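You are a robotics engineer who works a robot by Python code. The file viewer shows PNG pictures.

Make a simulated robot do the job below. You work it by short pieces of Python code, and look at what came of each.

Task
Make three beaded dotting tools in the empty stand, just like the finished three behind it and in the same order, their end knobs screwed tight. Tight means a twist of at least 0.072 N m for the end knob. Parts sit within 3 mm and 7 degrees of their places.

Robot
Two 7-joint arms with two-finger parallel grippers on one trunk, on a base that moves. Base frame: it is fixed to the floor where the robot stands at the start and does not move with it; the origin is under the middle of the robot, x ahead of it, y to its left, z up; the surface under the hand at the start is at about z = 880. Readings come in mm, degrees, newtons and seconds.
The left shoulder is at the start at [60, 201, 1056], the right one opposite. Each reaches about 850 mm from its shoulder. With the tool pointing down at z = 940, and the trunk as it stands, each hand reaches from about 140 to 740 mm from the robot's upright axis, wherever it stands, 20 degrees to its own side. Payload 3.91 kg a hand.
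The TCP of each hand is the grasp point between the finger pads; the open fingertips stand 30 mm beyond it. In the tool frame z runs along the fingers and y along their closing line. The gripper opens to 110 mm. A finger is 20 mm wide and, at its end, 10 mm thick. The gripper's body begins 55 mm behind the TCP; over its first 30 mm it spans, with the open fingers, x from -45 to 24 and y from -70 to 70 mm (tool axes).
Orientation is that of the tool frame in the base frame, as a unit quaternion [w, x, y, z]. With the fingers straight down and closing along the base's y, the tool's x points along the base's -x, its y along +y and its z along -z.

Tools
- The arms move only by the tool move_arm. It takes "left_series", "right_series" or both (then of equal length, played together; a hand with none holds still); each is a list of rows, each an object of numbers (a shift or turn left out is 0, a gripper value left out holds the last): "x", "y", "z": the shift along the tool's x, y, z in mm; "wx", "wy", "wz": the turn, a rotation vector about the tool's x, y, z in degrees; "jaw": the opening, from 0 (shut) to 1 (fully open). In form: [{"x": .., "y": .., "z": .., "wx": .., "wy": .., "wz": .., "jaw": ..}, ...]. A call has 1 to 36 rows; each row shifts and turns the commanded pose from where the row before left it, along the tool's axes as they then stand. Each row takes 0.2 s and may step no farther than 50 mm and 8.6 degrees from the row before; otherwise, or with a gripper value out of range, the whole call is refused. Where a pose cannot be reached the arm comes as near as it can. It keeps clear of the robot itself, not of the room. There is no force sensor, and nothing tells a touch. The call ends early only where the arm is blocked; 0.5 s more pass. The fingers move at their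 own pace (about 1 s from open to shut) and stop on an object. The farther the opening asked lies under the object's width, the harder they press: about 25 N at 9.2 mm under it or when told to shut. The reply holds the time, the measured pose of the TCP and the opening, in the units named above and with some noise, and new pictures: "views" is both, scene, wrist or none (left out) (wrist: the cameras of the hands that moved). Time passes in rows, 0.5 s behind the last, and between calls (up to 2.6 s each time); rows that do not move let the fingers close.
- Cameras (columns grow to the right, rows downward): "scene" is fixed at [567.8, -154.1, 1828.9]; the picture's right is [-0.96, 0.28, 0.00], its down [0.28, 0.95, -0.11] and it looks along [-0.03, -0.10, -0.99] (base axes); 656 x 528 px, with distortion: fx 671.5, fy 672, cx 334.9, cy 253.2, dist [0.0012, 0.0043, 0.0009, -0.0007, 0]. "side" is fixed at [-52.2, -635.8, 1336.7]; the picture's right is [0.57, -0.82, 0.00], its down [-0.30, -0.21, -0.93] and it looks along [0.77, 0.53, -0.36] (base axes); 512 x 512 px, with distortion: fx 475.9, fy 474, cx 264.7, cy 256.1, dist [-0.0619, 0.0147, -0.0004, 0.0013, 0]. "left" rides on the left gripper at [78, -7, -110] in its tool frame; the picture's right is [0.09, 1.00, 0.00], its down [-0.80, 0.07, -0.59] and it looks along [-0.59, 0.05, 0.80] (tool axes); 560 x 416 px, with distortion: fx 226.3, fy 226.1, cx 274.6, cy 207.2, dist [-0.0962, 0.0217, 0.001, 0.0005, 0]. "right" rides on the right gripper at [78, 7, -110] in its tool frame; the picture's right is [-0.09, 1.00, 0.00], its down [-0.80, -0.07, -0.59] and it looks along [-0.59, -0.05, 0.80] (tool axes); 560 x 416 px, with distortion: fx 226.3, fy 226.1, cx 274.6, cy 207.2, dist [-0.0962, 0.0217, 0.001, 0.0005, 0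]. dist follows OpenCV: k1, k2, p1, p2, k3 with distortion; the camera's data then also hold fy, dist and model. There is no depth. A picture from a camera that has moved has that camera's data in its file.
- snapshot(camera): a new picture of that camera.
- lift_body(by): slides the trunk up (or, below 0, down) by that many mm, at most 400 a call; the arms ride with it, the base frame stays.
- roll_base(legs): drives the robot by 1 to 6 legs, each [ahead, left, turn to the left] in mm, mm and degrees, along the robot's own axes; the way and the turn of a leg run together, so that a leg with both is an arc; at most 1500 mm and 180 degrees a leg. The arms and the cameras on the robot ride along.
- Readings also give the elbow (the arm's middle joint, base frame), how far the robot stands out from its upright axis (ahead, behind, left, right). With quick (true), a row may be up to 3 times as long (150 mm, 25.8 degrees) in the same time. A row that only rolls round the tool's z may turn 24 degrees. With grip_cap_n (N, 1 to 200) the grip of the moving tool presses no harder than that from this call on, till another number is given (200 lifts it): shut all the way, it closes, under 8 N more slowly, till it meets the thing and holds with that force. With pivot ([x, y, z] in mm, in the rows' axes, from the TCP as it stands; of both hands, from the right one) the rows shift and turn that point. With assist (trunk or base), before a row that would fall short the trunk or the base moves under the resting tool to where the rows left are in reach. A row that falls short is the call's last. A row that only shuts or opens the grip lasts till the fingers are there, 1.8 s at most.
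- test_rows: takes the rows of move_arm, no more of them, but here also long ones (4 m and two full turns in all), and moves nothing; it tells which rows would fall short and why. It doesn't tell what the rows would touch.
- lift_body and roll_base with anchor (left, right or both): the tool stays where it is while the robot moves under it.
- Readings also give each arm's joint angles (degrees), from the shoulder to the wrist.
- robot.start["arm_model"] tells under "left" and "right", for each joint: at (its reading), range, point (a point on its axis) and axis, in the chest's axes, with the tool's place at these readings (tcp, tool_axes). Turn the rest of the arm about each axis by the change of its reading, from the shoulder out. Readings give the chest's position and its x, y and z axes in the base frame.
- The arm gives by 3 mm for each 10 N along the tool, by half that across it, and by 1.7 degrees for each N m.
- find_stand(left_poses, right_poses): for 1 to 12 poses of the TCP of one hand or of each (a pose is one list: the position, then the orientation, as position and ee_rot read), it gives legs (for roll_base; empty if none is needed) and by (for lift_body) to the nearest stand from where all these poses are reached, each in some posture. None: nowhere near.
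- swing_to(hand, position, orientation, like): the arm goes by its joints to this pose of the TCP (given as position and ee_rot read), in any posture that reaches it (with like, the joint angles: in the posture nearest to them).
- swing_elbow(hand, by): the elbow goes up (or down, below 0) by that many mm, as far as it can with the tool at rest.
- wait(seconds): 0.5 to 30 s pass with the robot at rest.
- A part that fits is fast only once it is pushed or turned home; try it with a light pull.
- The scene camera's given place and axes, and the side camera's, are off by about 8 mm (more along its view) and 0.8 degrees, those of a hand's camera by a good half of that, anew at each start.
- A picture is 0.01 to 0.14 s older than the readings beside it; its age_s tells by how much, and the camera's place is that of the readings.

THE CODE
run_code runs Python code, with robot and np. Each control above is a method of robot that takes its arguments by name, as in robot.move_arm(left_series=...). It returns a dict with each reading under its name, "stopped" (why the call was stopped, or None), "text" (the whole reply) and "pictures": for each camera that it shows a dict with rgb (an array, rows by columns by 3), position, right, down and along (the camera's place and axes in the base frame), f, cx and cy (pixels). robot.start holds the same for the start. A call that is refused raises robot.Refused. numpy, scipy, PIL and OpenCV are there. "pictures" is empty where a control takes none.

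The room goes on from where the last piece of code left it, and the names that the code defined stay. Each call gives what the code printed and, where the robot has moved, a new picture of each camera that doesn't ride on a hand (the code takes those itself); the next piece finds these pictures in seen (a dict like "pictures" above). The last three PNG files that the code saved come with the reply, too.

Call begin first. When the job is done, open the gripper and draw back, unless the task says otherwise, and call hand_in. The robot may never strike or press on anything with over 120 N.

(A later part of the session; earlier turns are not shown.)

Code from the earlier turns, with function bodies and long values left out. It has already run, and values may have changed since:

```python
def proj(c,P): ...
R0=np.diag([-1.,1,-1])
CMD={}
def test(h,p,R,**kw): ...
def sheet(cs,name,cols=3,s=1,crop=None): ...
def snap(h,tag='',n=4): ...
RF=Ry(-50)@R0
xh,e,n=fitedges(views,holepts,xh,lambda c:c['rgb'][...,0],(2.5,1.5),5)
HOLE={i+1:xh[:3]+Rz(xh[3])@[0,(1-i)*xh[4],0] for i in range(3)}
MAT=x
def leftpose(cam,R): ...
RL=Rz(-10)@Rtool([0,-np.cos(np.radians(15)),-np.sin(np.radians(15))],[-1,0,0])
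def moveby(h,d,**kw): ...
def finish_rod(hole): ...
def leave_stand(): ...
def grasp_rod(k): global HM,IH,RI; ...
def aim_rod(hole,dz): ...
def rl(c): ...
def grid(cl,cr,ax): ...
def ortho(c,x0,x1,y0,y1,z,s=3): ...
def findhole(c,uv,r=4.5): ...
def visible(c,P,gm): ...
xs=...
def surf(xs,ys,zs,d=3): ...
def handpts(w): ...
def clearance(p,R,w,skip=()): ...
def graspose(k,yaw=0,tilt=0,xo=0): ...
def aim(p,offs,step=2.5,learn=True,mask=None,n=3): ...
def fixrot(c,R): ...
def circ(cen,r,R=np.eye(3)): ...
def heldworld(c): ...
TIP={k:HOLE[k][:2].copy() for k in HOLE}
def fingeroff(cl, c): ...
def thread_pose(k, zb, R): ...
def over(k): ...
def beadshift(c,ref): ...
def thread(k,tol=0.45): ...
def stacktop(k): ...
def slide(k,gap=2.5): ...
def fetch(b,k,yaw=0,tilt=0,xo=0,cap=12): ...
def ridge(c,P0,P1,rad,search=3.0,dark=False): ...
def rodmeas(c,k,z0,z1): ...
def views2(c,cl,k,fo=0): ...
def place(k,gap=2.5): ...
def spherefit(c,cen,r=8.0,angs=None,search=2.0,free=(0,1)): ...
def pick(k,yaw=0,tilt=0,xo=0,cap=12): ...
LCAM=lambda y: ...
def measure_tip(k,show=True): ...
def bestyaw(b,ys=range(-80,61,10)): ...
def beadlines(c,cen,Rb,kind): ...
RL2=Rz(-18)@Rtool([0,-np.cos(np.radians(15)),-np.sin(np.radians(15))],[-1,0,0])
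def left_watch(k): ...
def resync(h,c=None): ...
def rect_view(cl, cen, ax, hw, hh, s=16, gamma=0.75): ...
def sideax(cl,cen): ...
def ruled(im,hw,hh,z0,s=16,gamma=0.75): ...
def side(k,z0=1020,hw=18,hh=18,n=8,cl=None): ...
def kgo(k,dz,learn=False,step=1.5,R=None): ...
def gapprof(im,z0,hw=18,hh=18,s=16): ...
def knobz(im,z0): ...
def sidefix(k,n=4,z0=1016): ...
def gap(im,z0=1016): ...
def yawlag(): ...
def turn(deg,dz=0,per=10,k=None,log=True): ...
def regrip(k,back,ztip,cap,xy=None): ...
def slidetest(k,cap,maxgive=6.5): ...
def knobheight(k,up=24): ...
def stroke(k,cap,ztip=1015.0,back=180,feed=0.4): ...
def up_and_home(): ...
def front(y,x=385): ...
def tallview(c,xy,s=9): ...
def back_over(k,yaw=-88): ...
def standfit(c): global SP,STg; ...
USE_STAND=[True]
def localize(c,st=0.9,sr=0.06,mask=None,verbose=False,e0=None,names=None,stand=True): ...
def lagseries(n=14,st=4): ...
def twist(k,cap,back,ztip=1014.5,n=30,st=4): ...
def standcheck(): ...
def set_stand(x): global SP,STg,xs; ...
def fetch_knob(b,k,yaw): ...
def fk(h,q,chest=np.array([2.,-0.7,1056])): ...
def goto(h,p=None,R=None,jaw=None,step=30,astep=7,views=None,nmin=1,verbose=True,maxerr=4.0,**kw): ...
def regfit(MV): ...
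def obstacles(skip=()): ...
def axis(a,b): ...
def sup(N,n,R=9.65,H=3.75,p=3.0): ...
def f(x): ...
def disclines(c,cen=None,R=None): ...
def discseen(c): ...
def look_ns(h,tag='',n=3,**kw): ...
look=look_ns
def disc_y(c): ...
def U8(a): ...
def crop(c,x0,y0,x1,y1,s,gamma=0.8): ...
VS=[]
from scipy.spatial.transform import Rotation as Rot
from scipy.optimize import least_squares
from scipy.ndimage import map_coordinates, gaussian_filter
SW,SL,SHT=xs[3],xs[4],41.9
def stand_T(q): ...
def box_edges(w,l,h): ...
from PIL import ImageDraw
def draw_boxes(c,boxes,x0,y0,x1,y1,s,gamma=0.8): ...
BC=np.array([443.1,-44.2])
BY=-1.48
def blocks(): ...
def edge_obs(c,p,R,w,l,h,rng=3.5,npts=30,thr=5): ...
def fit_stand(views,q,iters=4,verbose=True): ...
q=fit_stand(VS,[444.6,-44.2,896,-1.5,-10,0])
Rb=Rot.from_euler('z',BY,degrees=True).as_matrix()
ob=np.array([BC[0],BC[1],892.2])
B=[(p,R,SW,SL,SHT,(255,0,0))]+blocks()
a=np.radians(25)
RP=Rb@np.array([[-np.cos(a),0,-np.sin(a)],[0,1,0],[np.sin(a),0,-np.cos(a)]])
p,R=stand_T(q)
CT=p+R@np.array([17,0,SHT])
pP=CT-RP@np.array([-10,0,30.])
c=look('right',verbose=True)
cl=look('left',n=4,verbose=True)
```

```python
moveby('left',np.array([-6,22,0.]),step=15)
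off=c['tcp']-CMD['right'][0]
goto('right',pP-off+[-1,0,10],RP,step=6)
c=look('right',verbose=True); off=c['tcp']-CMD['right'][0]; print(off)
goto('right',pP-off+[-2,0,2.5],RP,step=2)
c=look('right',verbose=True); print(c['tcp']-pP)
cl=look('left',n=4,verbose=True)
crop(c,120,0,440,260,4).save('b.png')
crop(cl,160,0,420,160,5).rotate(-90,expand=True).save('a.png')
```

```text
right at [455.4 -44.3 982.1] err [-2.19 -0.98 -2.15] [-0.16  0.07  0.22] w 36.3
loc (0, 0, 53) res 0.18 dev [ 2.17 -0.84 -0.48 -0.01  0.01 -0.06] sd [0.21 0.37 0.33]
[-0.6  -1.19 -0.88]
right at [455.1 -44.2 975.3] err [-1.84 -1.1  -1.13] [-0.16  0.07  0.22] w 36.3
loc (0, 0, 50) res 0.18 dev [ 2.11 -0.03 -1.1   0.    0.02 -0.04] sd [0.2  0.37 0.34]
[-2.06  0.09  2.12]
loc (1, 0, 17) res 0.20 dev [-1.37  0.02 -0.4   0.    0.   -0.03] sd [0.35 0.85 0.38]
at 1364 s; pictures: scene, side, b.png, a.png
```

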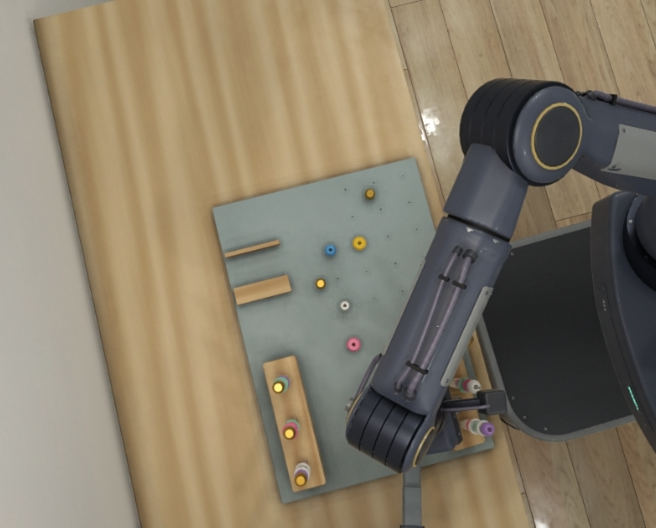

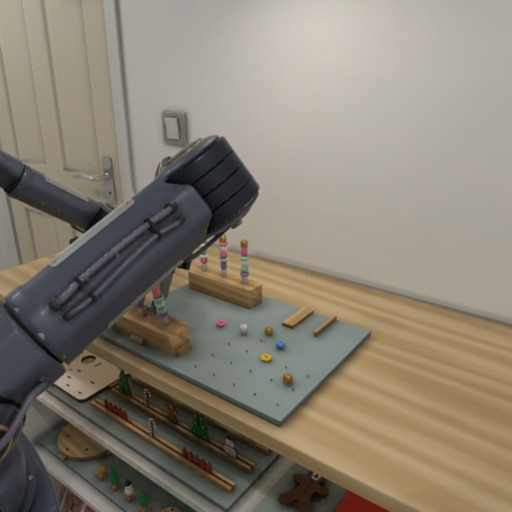

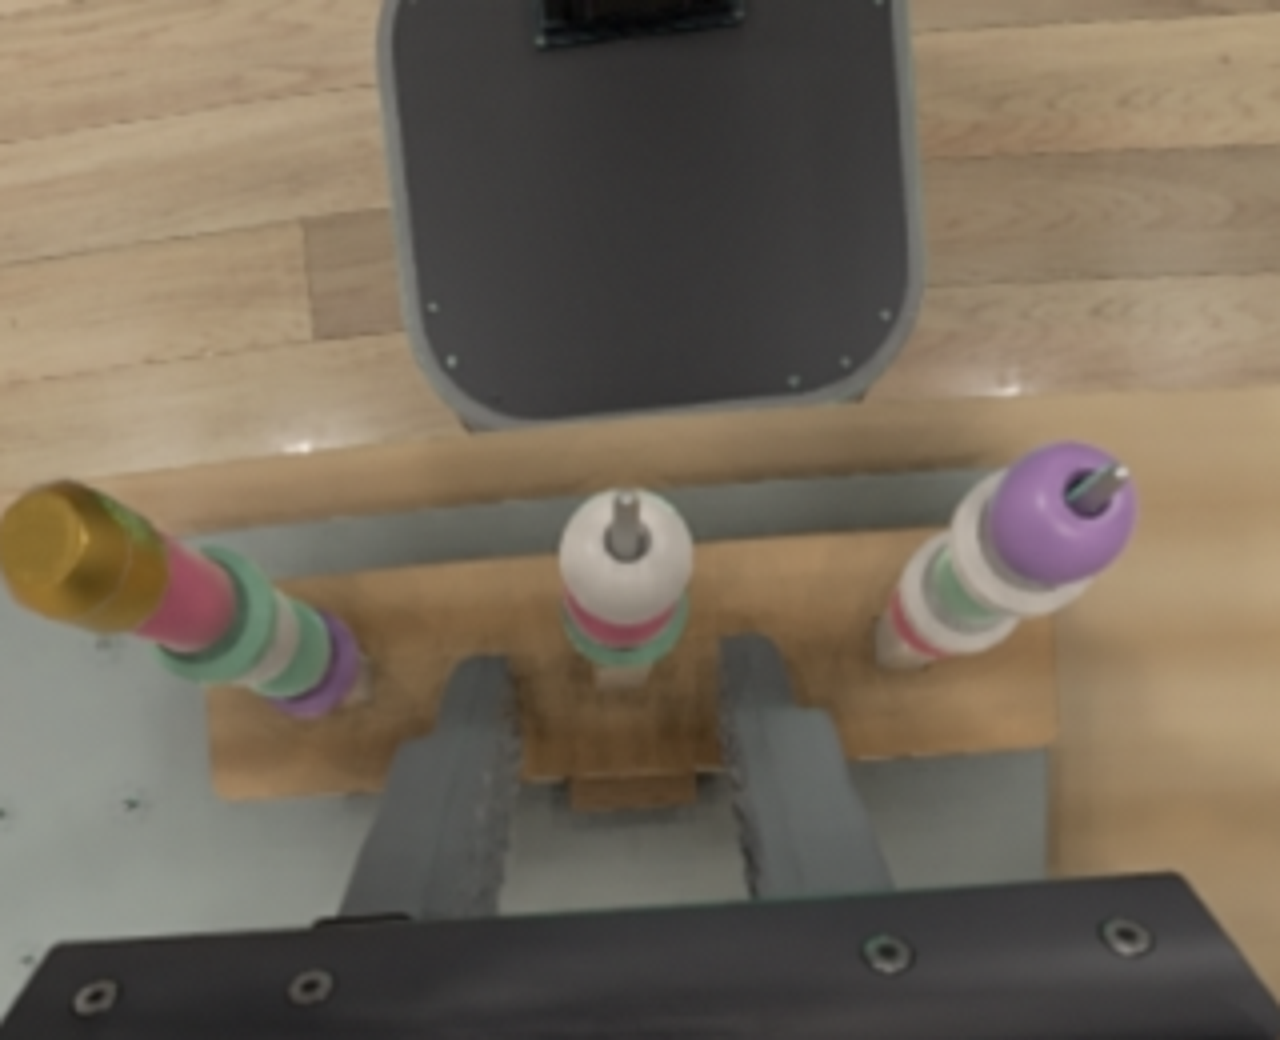

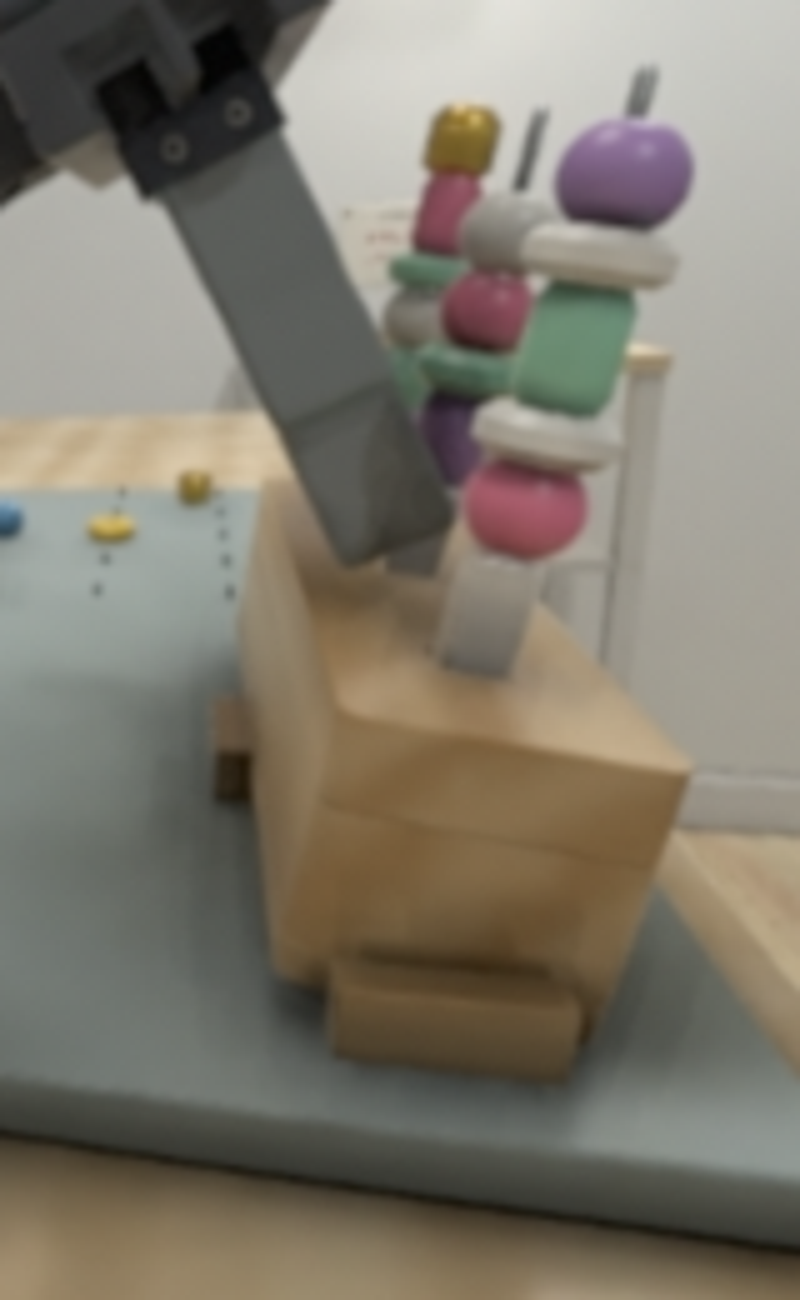

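```python
def purple_uv(cl):
    a=cl['rgb'][:90,160:260].astype(float)
    m=(a[...,2]-a[...,1]>22)&(a[...,0]-a[...,1]>12)&(a[...,2]>a[...,0]-5)
    from scipy.ndimage import label
    L,n=label(m); 
    if n==0: return None
    i=np.argmax(np.bincount(L.ravel())[1:])+1; yy,xx=np.nonzero(L==i)
    return np.array([xx.mean()+160,yy.mean()])
u0=purple_uv(cl); print(u0)
dirn=np.array([0.6,-0.015,-0.8])
for i in range(8):
    moveby('right',dirn*1.0,step=1,verbose=False)
    c=look('right',n=2,verbose=False); cl=snap('left',n=2); u=purple_uv(cl)
    print(i,(c['tcp']-pP).round(2),'give',(c['tcp']-CMD['right'][0]).round(2),'bead',(u-u0).round(2))
    if abs(u-u0)[1]>8: break
    if (c['tcp']-CMD['right'][0])[2]>2.0: break
cl=look('left',n=4,verbose=True)
crop(c,120,0,440,260,4).save('b.png')
crop(cl,160,0,420,160,5).rotate(-90,expand=True).save('a.png')
```

```text
[191.85  33.52]
0 [-1.03  0.09  1.58] give [-0.23 -1.09 -1.  ] bead [0.03 0.07]
1 [-1.35 -0.3   1.15] give [-1.15 -1.46 -0.63] bead [0.03 0.05]
2 [-0.15 -0.16  0.54] give [-0.55 -1.3  -0.44] bead [0.17 0.24]
3 [-0.14  0.54 -0.47] give [-1.15 -0.6  -0.64] bead [0.01 0.01]
4 [ 0.75 -0.32 -1.33] give [-0.85 -1.43 -0.71] bead [-0.02 -0.  ]
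5 [ 0.89  0.26 -1.35] give [-1.31 -0.84  0.07] bead [0.26 1.34]
6 [ 1.99  0.24 -2.79] give [-0.82 -0.85 -0.57] bead [ 6.28 34.25]
loc (1, 0, 20) res 0.19 dev [-1.35  0.16 -0.35  0.    0.   -0.03] sd [0.34 0.85 0.37]
at 1369 s; pictures: scene, side, b.png, a.png
```

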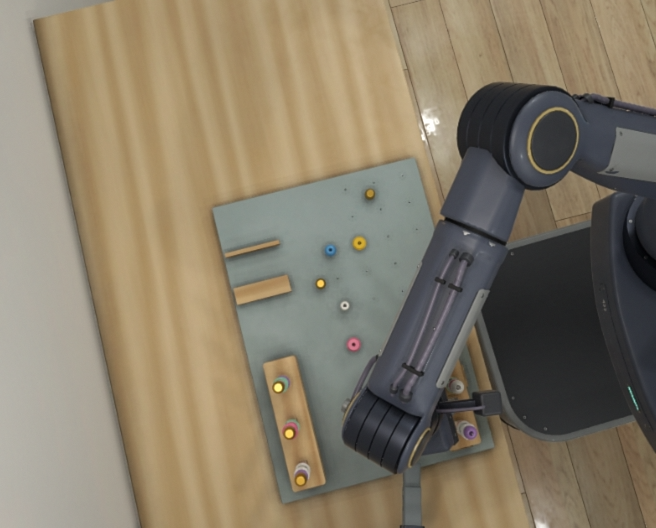

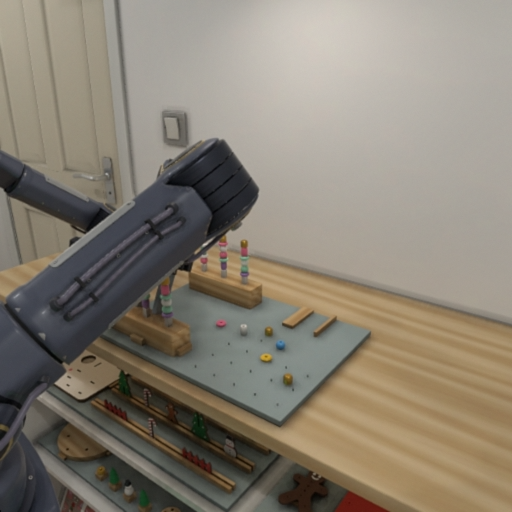

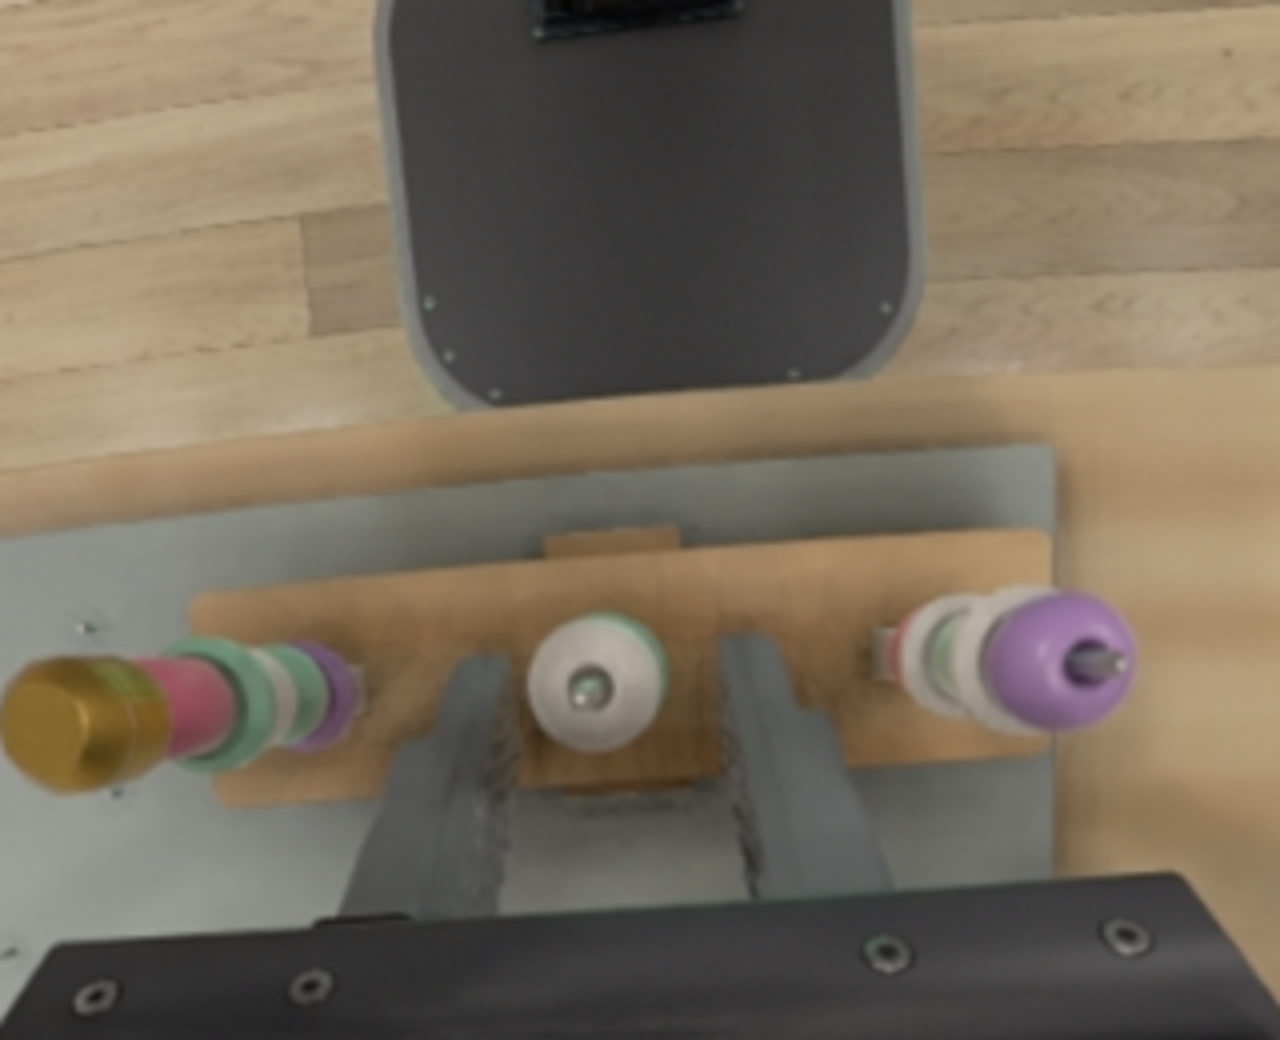

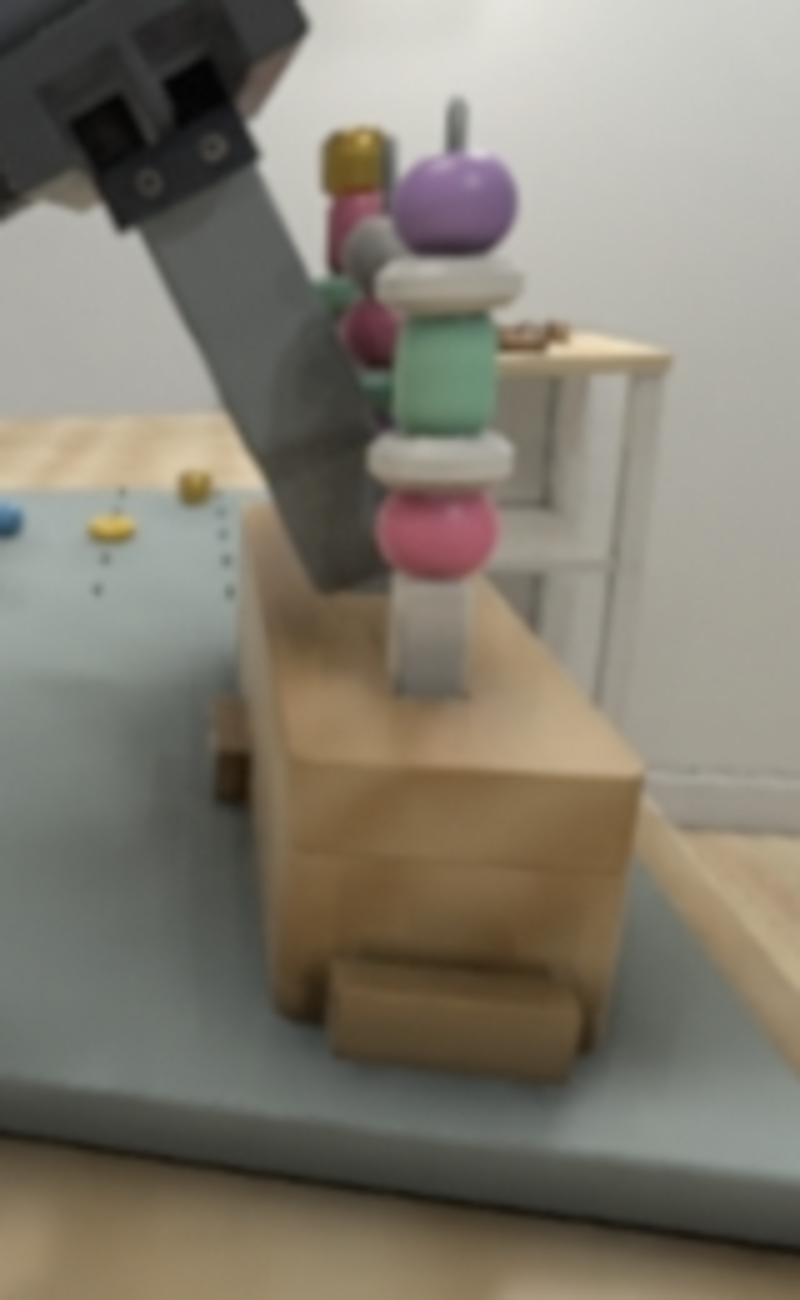

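```python
moveby('right',np.array([22,-0.5,30.]),step=8)
goto('right',np.array([505,-44.5,1075.]),RP,step=20)
goto('right',np.array([500,-44.5,1085.]),R0,step=20,astep=5)
VS=[look('right',n=8,verbose=True), look('left',n=8,verbose=True)]
goto('right',np.array([460,-44.5,1085.]),R0,step=20)
VS.append(look('right',n=8,verbose=True))
q=fit_stand(VS,[443.4,-44.2,892.2,-1.5,0,0])
p,R=stand_T(q)
B=[(p,R,SW,SL,SHT,(255,0,0))]
draw_boxes(VS[1],B,160,0,420,160,5).rotate(-90,expand=True).save('a.png')
draw_boxes(VS[0],B,150,0,430,140,5).save('b.png')
import dis
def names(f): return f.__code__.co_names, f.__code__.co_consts
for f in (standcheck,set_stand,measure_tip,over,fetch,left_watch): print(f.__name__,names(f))
```

```text
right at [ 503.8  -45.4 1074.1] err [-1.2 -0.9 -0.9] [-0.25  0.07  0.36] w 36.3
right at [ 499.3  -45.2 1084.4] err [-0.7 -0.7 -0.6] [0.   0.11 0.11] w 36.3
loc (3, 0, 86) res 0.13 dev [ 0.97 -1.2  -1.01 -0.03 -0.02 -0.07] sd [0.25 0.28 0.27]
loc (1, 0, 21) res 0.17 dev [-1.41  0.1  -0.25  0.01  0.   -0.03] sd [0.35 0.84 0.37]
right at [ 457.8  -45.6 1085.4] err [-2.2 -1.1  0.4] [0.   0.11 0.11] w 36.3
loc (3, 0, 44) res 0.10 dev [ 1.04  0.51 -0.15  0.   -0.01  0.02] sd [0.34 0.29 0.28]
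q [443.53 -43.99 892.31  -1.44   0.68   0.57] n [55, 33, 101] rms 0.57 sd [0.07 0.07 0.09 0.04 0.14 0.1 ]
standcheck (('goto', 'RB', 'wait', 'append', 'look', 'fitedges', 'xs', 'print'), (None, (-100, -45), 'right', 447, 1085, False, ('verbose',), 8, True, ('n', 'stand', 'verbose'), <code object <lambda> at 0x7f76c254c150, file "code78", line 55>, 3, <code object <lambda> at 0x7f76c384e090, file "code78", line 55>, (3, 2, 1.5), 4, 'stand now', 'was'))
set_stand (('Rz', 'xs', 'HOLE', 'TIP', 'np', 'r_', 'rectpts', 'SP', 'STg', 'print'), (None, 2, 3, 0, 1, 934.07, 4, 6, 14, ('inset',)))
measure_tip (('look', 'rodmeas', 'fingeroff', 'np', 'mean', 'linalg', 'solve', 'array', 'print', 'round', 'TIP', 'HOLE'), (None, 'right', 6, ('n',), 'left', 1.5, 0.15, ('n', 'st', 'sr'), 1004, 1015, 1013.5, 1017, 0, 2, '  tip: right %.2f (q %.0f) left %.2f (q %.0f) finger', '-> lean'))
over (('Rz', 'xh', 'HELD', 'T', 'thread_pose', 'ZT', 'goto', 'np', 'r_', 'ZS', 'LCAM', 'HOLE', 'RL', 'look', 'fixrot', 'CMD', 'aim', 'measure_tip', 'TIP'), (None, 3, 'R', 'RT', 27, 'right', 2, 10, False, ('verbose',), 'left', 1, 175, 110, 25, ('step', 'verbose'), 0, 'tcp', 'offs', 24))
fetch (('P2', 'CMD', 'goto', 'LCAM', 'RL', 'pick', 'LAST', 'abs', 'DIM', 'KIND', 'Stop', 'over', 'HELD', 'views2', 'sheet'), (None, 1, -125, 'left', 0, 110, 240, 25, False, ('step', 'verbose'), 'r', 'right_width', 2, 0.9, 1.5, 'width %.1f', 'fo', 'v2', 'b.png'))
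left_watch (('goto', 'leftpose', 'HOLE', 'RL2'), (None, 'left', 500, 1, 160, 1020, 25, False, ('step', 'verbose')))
at 1374 s; pictures: scene, side, a.png, b.png
```

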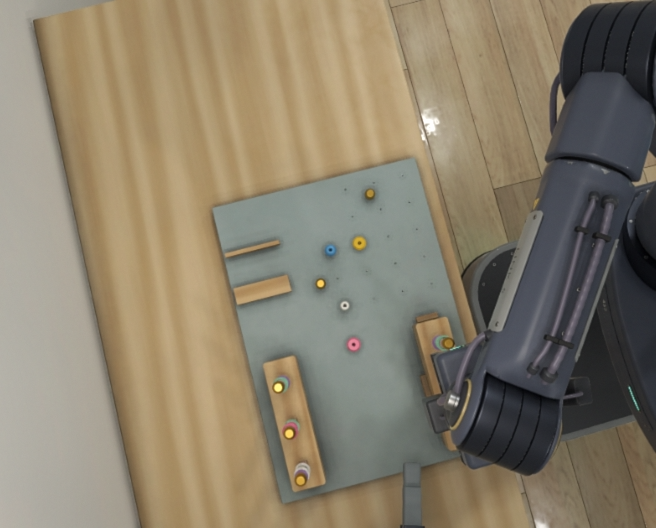

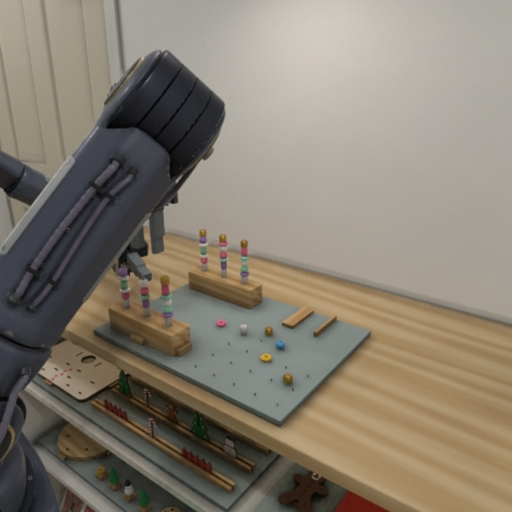

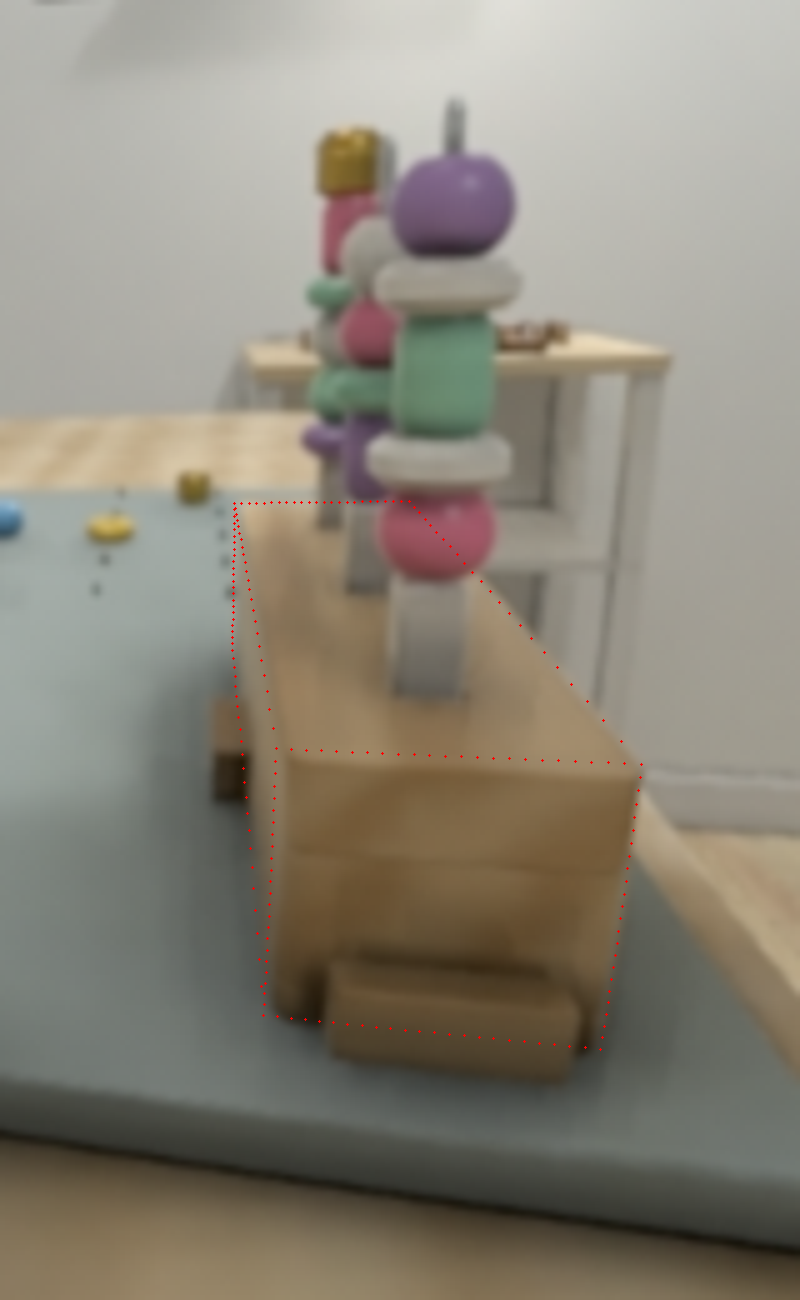

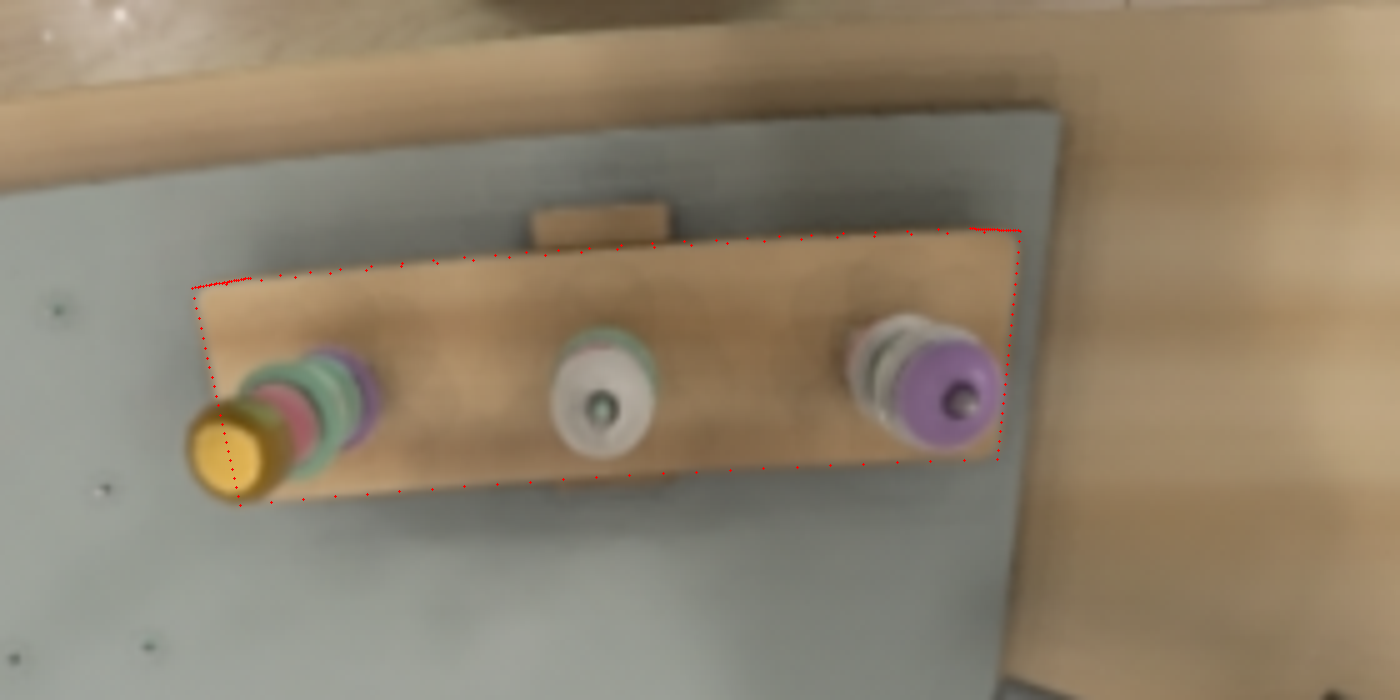

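```python
goto('left',leftpose([500,220,1020],RL2),RL2,step=20)
x=standcheck()
print(x)
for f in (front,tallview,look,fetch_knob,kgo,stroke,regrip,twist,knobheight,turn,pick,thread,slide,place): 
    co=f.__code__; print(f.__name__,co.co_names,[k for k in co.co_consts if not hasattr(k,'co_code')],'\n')
```

```text
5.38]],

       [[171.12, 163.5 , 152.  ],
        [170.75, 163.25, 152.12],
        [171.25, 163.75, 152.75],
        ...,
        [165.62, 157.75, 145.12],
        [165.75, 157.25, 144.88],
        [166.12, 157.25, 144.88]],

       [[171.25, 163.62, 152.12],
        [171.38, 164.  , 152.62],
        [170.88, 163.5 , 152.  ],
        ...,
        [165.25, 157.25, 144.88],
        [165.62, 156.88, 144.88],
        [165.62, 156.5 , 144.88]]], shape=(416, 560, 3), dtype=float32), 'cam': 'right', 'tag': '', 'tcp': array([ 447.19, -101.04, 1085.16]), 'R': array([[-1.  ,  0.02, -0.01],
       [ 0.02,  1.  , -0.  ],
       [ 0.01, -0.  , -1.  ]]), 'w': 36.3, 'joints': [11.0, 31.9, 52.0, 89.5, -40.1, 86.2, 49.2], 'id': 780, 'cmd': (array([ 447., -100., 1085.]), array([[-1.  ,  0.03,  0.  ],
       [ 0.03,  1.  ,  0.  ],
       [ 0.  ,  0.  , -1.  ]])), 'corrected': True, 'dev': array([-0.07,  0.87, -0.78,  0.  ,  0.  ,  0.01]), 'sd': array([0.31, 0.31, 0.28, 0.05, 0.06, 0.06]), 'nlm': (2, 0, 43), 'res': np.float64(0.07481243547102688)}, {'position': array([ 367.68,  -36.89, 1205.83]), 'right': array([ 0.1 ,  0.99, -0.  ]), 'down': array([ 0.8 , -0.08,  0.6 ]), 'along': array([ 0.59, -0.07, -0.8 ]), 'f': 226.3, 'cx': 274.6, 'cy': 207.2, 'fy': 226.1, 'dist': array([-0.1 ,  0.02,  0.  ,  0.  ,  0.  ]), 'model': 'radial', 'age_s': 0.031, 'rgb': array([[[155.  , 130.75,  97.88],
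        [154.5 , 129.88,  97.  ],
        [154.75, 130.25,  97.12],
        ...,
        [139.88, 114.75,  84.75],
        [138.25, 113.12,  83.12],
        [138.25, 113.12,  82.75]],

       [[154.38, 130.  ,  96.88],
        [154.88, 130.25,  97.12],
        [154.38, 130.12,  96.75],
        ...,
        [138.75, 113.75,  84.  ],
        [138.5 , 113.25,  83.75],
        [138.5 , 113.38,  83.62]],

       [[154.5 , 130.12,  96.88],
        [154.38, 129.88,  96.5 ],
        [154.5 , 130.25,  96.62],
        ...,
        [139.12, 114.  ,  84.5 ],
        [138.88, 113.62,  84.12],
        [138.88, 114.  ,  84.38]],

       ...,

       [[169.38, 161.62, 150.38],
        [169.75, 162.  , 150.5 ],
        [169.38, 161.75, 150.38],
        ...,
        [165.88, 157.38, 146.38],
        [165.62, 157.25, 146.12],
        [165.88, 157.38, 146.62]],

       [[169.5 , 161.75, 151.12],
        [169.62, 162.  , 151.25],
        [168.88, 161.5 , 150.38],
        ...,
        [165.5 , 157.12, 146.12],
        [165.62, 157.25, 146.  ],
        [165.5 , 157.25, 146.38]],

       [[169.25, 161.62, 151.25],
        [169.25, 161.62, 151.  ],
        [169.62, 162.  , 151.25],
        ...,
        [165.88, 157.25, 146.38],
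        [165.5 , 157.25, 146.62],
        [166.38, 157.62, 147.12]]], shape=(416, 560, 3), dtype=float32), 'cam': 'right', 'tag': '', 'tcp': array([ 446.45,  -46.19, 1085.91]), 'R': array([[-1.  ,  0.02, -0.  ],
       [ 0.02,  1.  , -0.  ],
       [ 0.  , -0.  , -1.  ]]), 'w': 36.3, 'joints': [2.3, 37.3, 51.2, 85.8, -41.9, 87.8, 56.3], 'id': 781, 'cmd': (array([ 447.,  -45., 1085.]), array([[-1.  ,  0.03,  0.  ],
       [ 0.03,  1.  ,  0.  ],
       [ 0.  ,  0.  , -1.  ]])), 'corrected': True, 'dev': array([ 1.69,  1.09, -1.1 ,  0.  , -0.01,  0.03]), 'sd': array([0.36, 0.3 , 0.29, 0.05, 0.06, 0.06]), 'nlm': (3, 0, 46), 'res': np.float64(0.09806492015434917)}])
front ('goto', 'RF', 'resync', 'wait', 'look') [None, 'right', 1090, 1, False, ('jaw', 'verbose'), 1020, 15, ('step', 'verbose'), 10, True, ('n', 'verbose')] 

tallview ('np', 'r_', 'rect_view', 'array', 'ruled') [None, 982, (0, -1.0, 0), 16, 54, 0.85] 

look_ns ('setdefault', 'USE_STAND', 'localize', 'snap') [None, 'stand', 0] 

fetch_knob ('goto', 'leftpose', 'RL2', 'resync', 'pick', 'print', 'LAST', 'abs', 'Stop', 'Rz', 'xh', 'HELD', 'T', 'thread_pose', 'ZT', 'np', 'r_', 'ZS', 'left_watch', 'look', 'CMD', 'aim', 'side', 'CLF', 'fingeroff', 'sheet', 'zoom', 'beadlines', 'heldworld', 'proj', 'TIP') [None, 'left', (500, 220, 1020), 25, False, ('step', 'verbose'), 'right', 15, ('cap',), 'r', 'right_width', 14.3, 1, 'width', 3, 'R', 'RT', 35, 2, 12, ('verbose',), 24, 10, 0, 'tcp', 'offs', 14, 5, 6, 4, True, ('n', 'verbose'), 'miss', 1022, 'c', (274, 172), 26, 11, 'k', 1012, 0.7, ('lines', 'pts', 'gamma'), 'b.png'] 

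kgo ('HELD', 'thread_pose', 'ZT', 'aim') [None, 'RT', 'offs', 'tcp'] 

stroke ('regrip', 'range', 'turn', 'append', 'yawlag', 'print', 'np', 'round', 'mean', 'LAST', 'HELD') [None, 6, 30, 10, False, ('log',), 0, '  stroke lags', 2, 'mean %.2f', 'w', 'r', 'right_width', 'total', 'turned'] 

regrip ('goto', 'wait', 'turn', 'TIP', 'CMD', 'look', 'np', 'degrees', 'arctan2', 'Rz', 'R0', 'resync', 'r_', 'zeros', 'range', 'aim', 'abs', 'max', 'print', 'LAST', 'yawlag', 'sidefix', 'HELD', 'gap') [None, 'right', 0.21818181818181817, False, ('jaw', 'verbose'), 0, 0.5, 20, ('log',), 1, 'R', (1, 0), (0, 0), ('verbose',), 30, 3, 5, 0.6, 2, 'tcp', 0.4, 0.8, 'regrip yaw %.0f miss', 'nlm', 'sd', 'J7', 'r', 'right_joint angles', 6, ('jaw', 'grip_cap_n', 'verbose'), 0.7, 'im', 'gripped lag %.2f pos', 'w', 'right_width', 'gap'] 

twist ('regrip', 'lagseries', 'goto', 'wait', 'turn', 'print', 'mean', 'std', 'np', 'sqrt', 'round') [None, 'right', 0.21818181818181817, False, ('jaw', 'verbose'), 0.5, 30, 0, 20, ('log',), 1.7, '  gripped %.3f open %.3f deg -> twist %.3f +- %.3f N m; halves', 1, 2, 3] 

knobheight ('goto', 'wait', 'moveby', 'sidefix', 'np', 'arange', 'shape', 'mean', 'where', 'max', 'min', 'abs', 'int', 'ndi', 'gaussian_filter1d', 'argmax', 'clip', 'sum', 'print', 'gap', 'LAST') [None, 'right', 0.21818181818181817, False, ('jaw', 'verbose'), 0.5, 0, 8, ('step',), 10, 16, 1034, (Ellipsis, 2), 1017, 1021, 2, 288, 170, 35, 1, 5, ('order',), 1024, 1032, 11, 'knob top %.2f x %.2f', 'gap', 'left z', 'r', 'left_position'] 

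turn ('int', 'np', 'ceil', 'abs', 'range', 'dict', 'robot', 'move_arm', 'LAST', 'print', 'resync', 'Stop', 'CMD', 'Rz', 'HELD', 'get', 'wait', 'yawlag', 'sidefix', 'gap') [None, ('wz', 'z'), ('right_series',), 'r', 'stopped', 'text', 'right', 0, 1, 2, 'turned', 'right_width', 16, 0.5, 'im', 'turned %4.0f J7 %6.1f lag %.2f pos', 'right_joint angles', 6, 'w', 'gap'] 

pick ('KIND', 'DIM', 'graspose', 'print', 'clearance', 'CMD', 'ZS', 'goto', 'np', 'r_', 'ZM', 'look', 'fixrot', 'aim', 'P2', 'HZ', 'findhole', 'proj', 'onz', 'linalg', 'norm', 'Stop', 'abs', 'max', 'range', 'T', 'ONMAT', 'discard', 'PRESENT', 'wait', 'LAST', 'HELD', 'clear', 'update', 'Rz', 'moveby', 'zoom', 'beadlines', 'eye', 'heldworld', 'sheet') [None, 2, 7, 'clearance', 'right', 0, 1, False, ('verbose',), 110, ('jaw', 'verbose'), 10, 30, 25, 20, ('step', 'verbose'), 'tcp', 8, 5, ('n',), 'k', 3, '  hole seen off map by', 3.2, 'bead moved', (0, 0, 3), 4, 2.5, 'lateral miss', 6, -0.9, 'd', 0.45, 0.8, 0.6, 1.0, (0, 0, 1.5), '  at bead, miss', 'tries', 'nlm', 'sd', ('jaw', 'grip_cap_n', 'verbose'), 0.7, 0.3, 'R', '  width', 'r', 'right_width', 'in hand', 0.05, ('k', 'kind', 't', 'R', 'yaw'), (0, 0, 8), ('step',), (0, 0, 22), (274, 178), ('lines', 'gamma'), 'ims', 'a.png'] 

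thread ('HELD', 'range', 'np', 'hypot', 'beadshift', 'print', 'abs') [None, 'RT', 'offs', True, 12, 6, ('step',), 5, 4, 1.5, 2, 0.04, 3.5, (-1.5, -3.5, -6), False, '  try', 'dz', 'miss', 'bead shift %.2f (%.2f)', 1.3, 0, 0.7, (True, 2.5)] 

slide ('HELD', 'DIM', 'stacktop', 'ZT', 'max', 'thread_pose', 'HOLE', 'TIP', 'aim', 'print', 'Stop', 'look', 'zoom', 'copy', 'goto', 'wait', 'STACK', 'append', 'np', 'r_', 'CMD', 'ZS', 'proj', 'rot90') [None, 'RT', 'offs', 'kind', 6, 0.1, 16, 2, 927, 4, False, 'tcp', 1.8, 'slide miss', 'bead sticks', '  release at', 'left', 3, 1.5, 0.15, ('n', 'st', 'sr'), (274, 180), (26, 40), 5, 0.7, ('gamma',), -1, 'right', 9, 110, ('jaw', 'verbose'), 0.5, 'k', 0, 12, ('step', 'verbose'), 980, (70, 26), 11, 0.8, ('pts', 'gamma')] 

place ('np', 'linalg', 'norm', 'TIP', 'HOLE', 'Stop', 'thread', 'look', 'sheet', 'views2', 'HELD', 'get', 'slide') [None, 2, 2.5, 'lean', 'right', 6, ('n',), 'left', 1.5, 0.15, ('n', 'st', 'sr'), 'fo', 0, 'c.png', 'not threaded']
at 1378 s; pictures: scene, side
```

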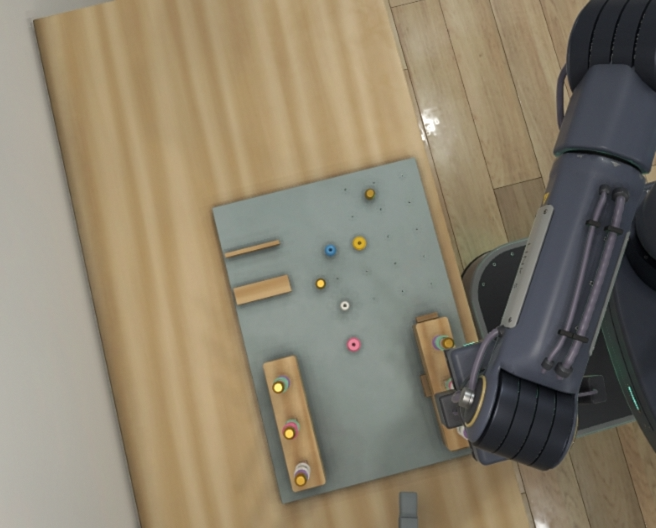

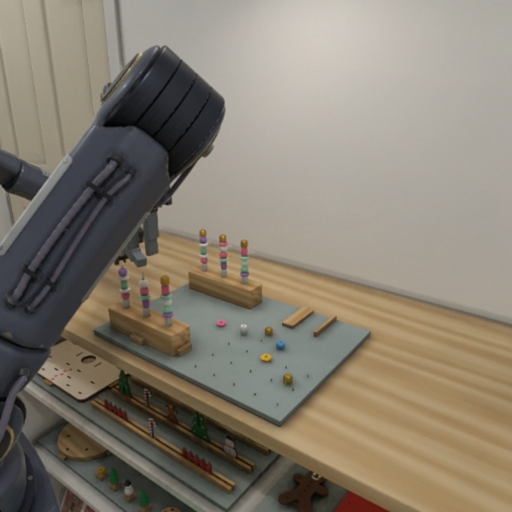

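```python
print(x[0], xs, xh); set_stand(x[0]); print(HOLE, TIP); USE_STAND[0]=True
print(RF)
print(test('right',np.array([385,-44,1090.]),RF))
c=front(-44)
ims=[tallview(c,HOLE[k]) for k in (1,2,3)]
print(type(ims[0]))
sheet(ims,'a.png',3)
```

```text
[443.21 -44.06  -1.48] [443.64 -44.34  -3.26  43.8  169.64] [447.37 -44.97 934.07  -1.45  54.98  10.39]
{1: array([444.96,  11.03, 934.07]), 2: array([443.57, -43.94, 934.07]), 3: array([442.18, -98.91, 934.07])} {1: array([444.95,  11.23]), 2: array([443.31, -43.74]), 3: array([441.67, -98.63])}
{1: array([444.96,  11.03, 934.07]), 2: array([443.57, -43.94, 934.07]), 3: array([442.18, -98.91, 934.07])} {1: array([444.95,  11.23]), 2: array([443.31, -43.74]), 3: array([441.67, -98.63])}
[[-0.64  0.    0.77]
 [ 0.    1.    0.  ]
 [-0.77  0.   -0.64]]
every row is in reach
loc (2, 0, 46) res 0.15 dev [-0.16 -0.44  0.58  0.   -0.03 -0.01] sd [0.41 0.33 0.23]
Traceback (most recent call last):
  File "code102", line 6, in <module>
    ims=[tallview(c,HOLE[k]) for k in (1,2,3)]
         ~~~~~~~~^^^^^^^^^^^
  File "code75", line 9, in tallview
    cen=np.r_[xy,982]; im=rect_view(c,cen,np.array([0,-1.,0]),16,54,s); return ruled(im,16,54,982,s,0.85)
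                          ~~~~~~~~~^^^^^^^^^^^^^^^^^^^^^^^^^^^^^^^^^^^
  File "code65", line 14, in rect_view
    P=cen+U[...,None]*ax+V[...,None]*np.array([0,0,1.]); uv=proj(cl,P.reshape(-1,3)).astype(np.float32)
      ~~~^~~~~~~~~~~~~~~
ValueError: operands could not be broadcast together with shapes (4,) (972,288,3)
at 1382 s; pictures: scene, side
```

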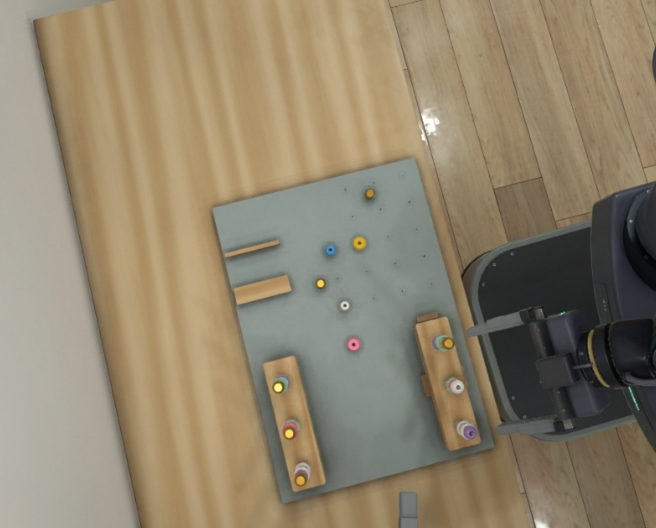

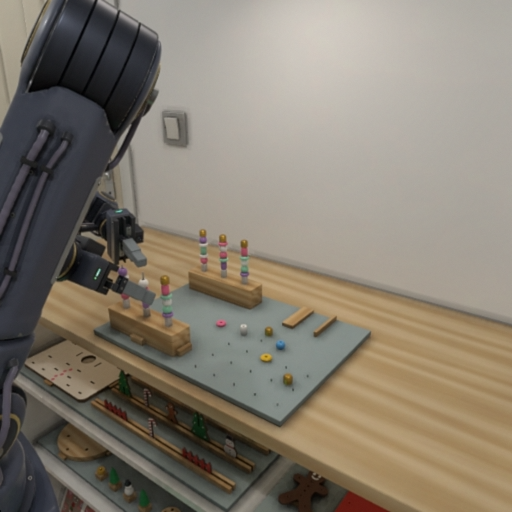

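```python
ims=[tallview(c,HOLE[k][:2]) for k in (1,2,3)]
sheet(ims,'a.png',3)
crop(c,140,0,420,220,4).rotate(180).save('b.png')
```

```text
at 1382 s; pictures: a.png, b.png
```

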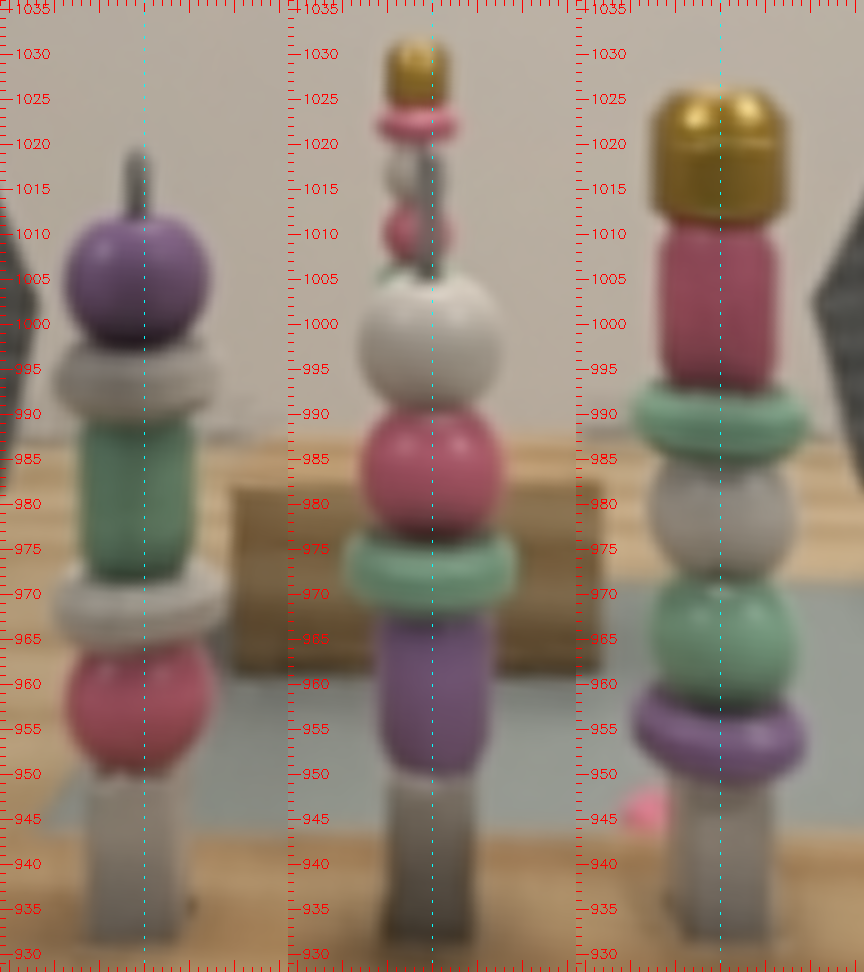

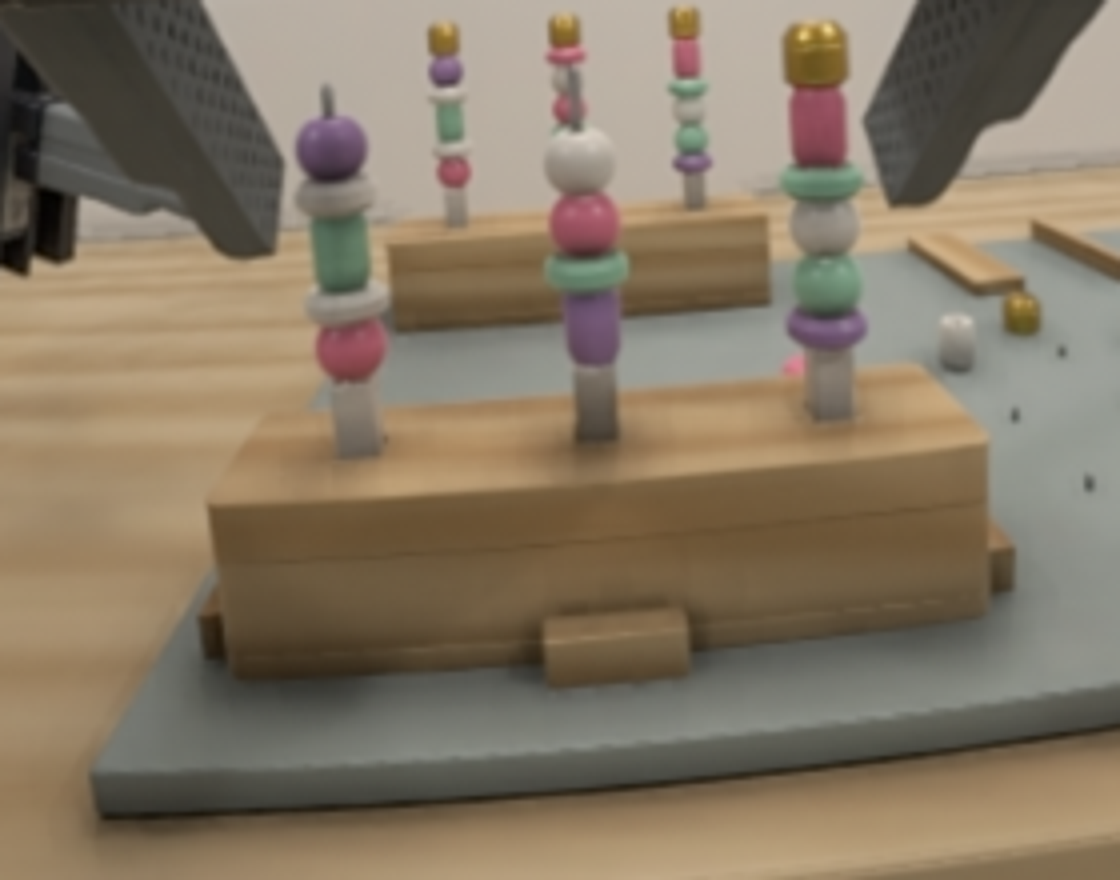

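```python
goto('right',np.array([385,-44,1090.]),RF,step=20)
goto('right',np.array([480,-90,1090.]),R0,jaw=0.3,step=25)
print(bestyaw('pd'))
for yaw in (-60,-40,-20,0,20,40,60):
    g=graspose('pd',yaw)
    print(yaw,clearance(g[0],g[1],34,['pd']))
print(LCAM(110),LCAM(240),RL, CMD['left'])
```

```text
right at [ 383.8  -42.5 1089.9] err [-1.2  1.5 -0.1] [ 0.15 -0.05 -0.06] w 109.9
right at [ 480.9  -90.2 1089.7] err [ 0.9 -0.2 -0.3] [0.34 0.   0.23] w 76.6
(0, [(24.6, 'wcyl'), (2.5, 'rod3')])
(0, [(24.6, 'wcyl'), (2.5, 'rod3')])
-60 [(29.9, 'wcyl'), (28.5, 'fin')]
-40 [(21.8, 'wcyl'), (18.4, 'fin')]
-20 [(18.9, 'wcyl'), (2.5, 'rod3')]
0 [(20.6, 'wcyl'), (2.5, 'rod3')]
20 [(18.9, 'wcyl'), (24.2, 'rod3')]
40 [(23.3, 'wcyl'), (36.1, 'fin')]
60 [(32.1, 'wcyl'), (19.0, 'fin')]
[540.3  -11.85 984.55] [540.3  118.15 984.55] [[-0.98  0.04 -0.17]
 [ 0.17  0.25 -0.95]
 [ 0.   -0.97 -0.26]] [array([543.75,  90.8 , 984.55]), array([[-0.95,  0.08, -0.3 ],
       [ 0.31,  0.25, -0.92],
       [ 0.  , -0.97, -0.26]])]
at 1385 s; pictures: scene, side
```

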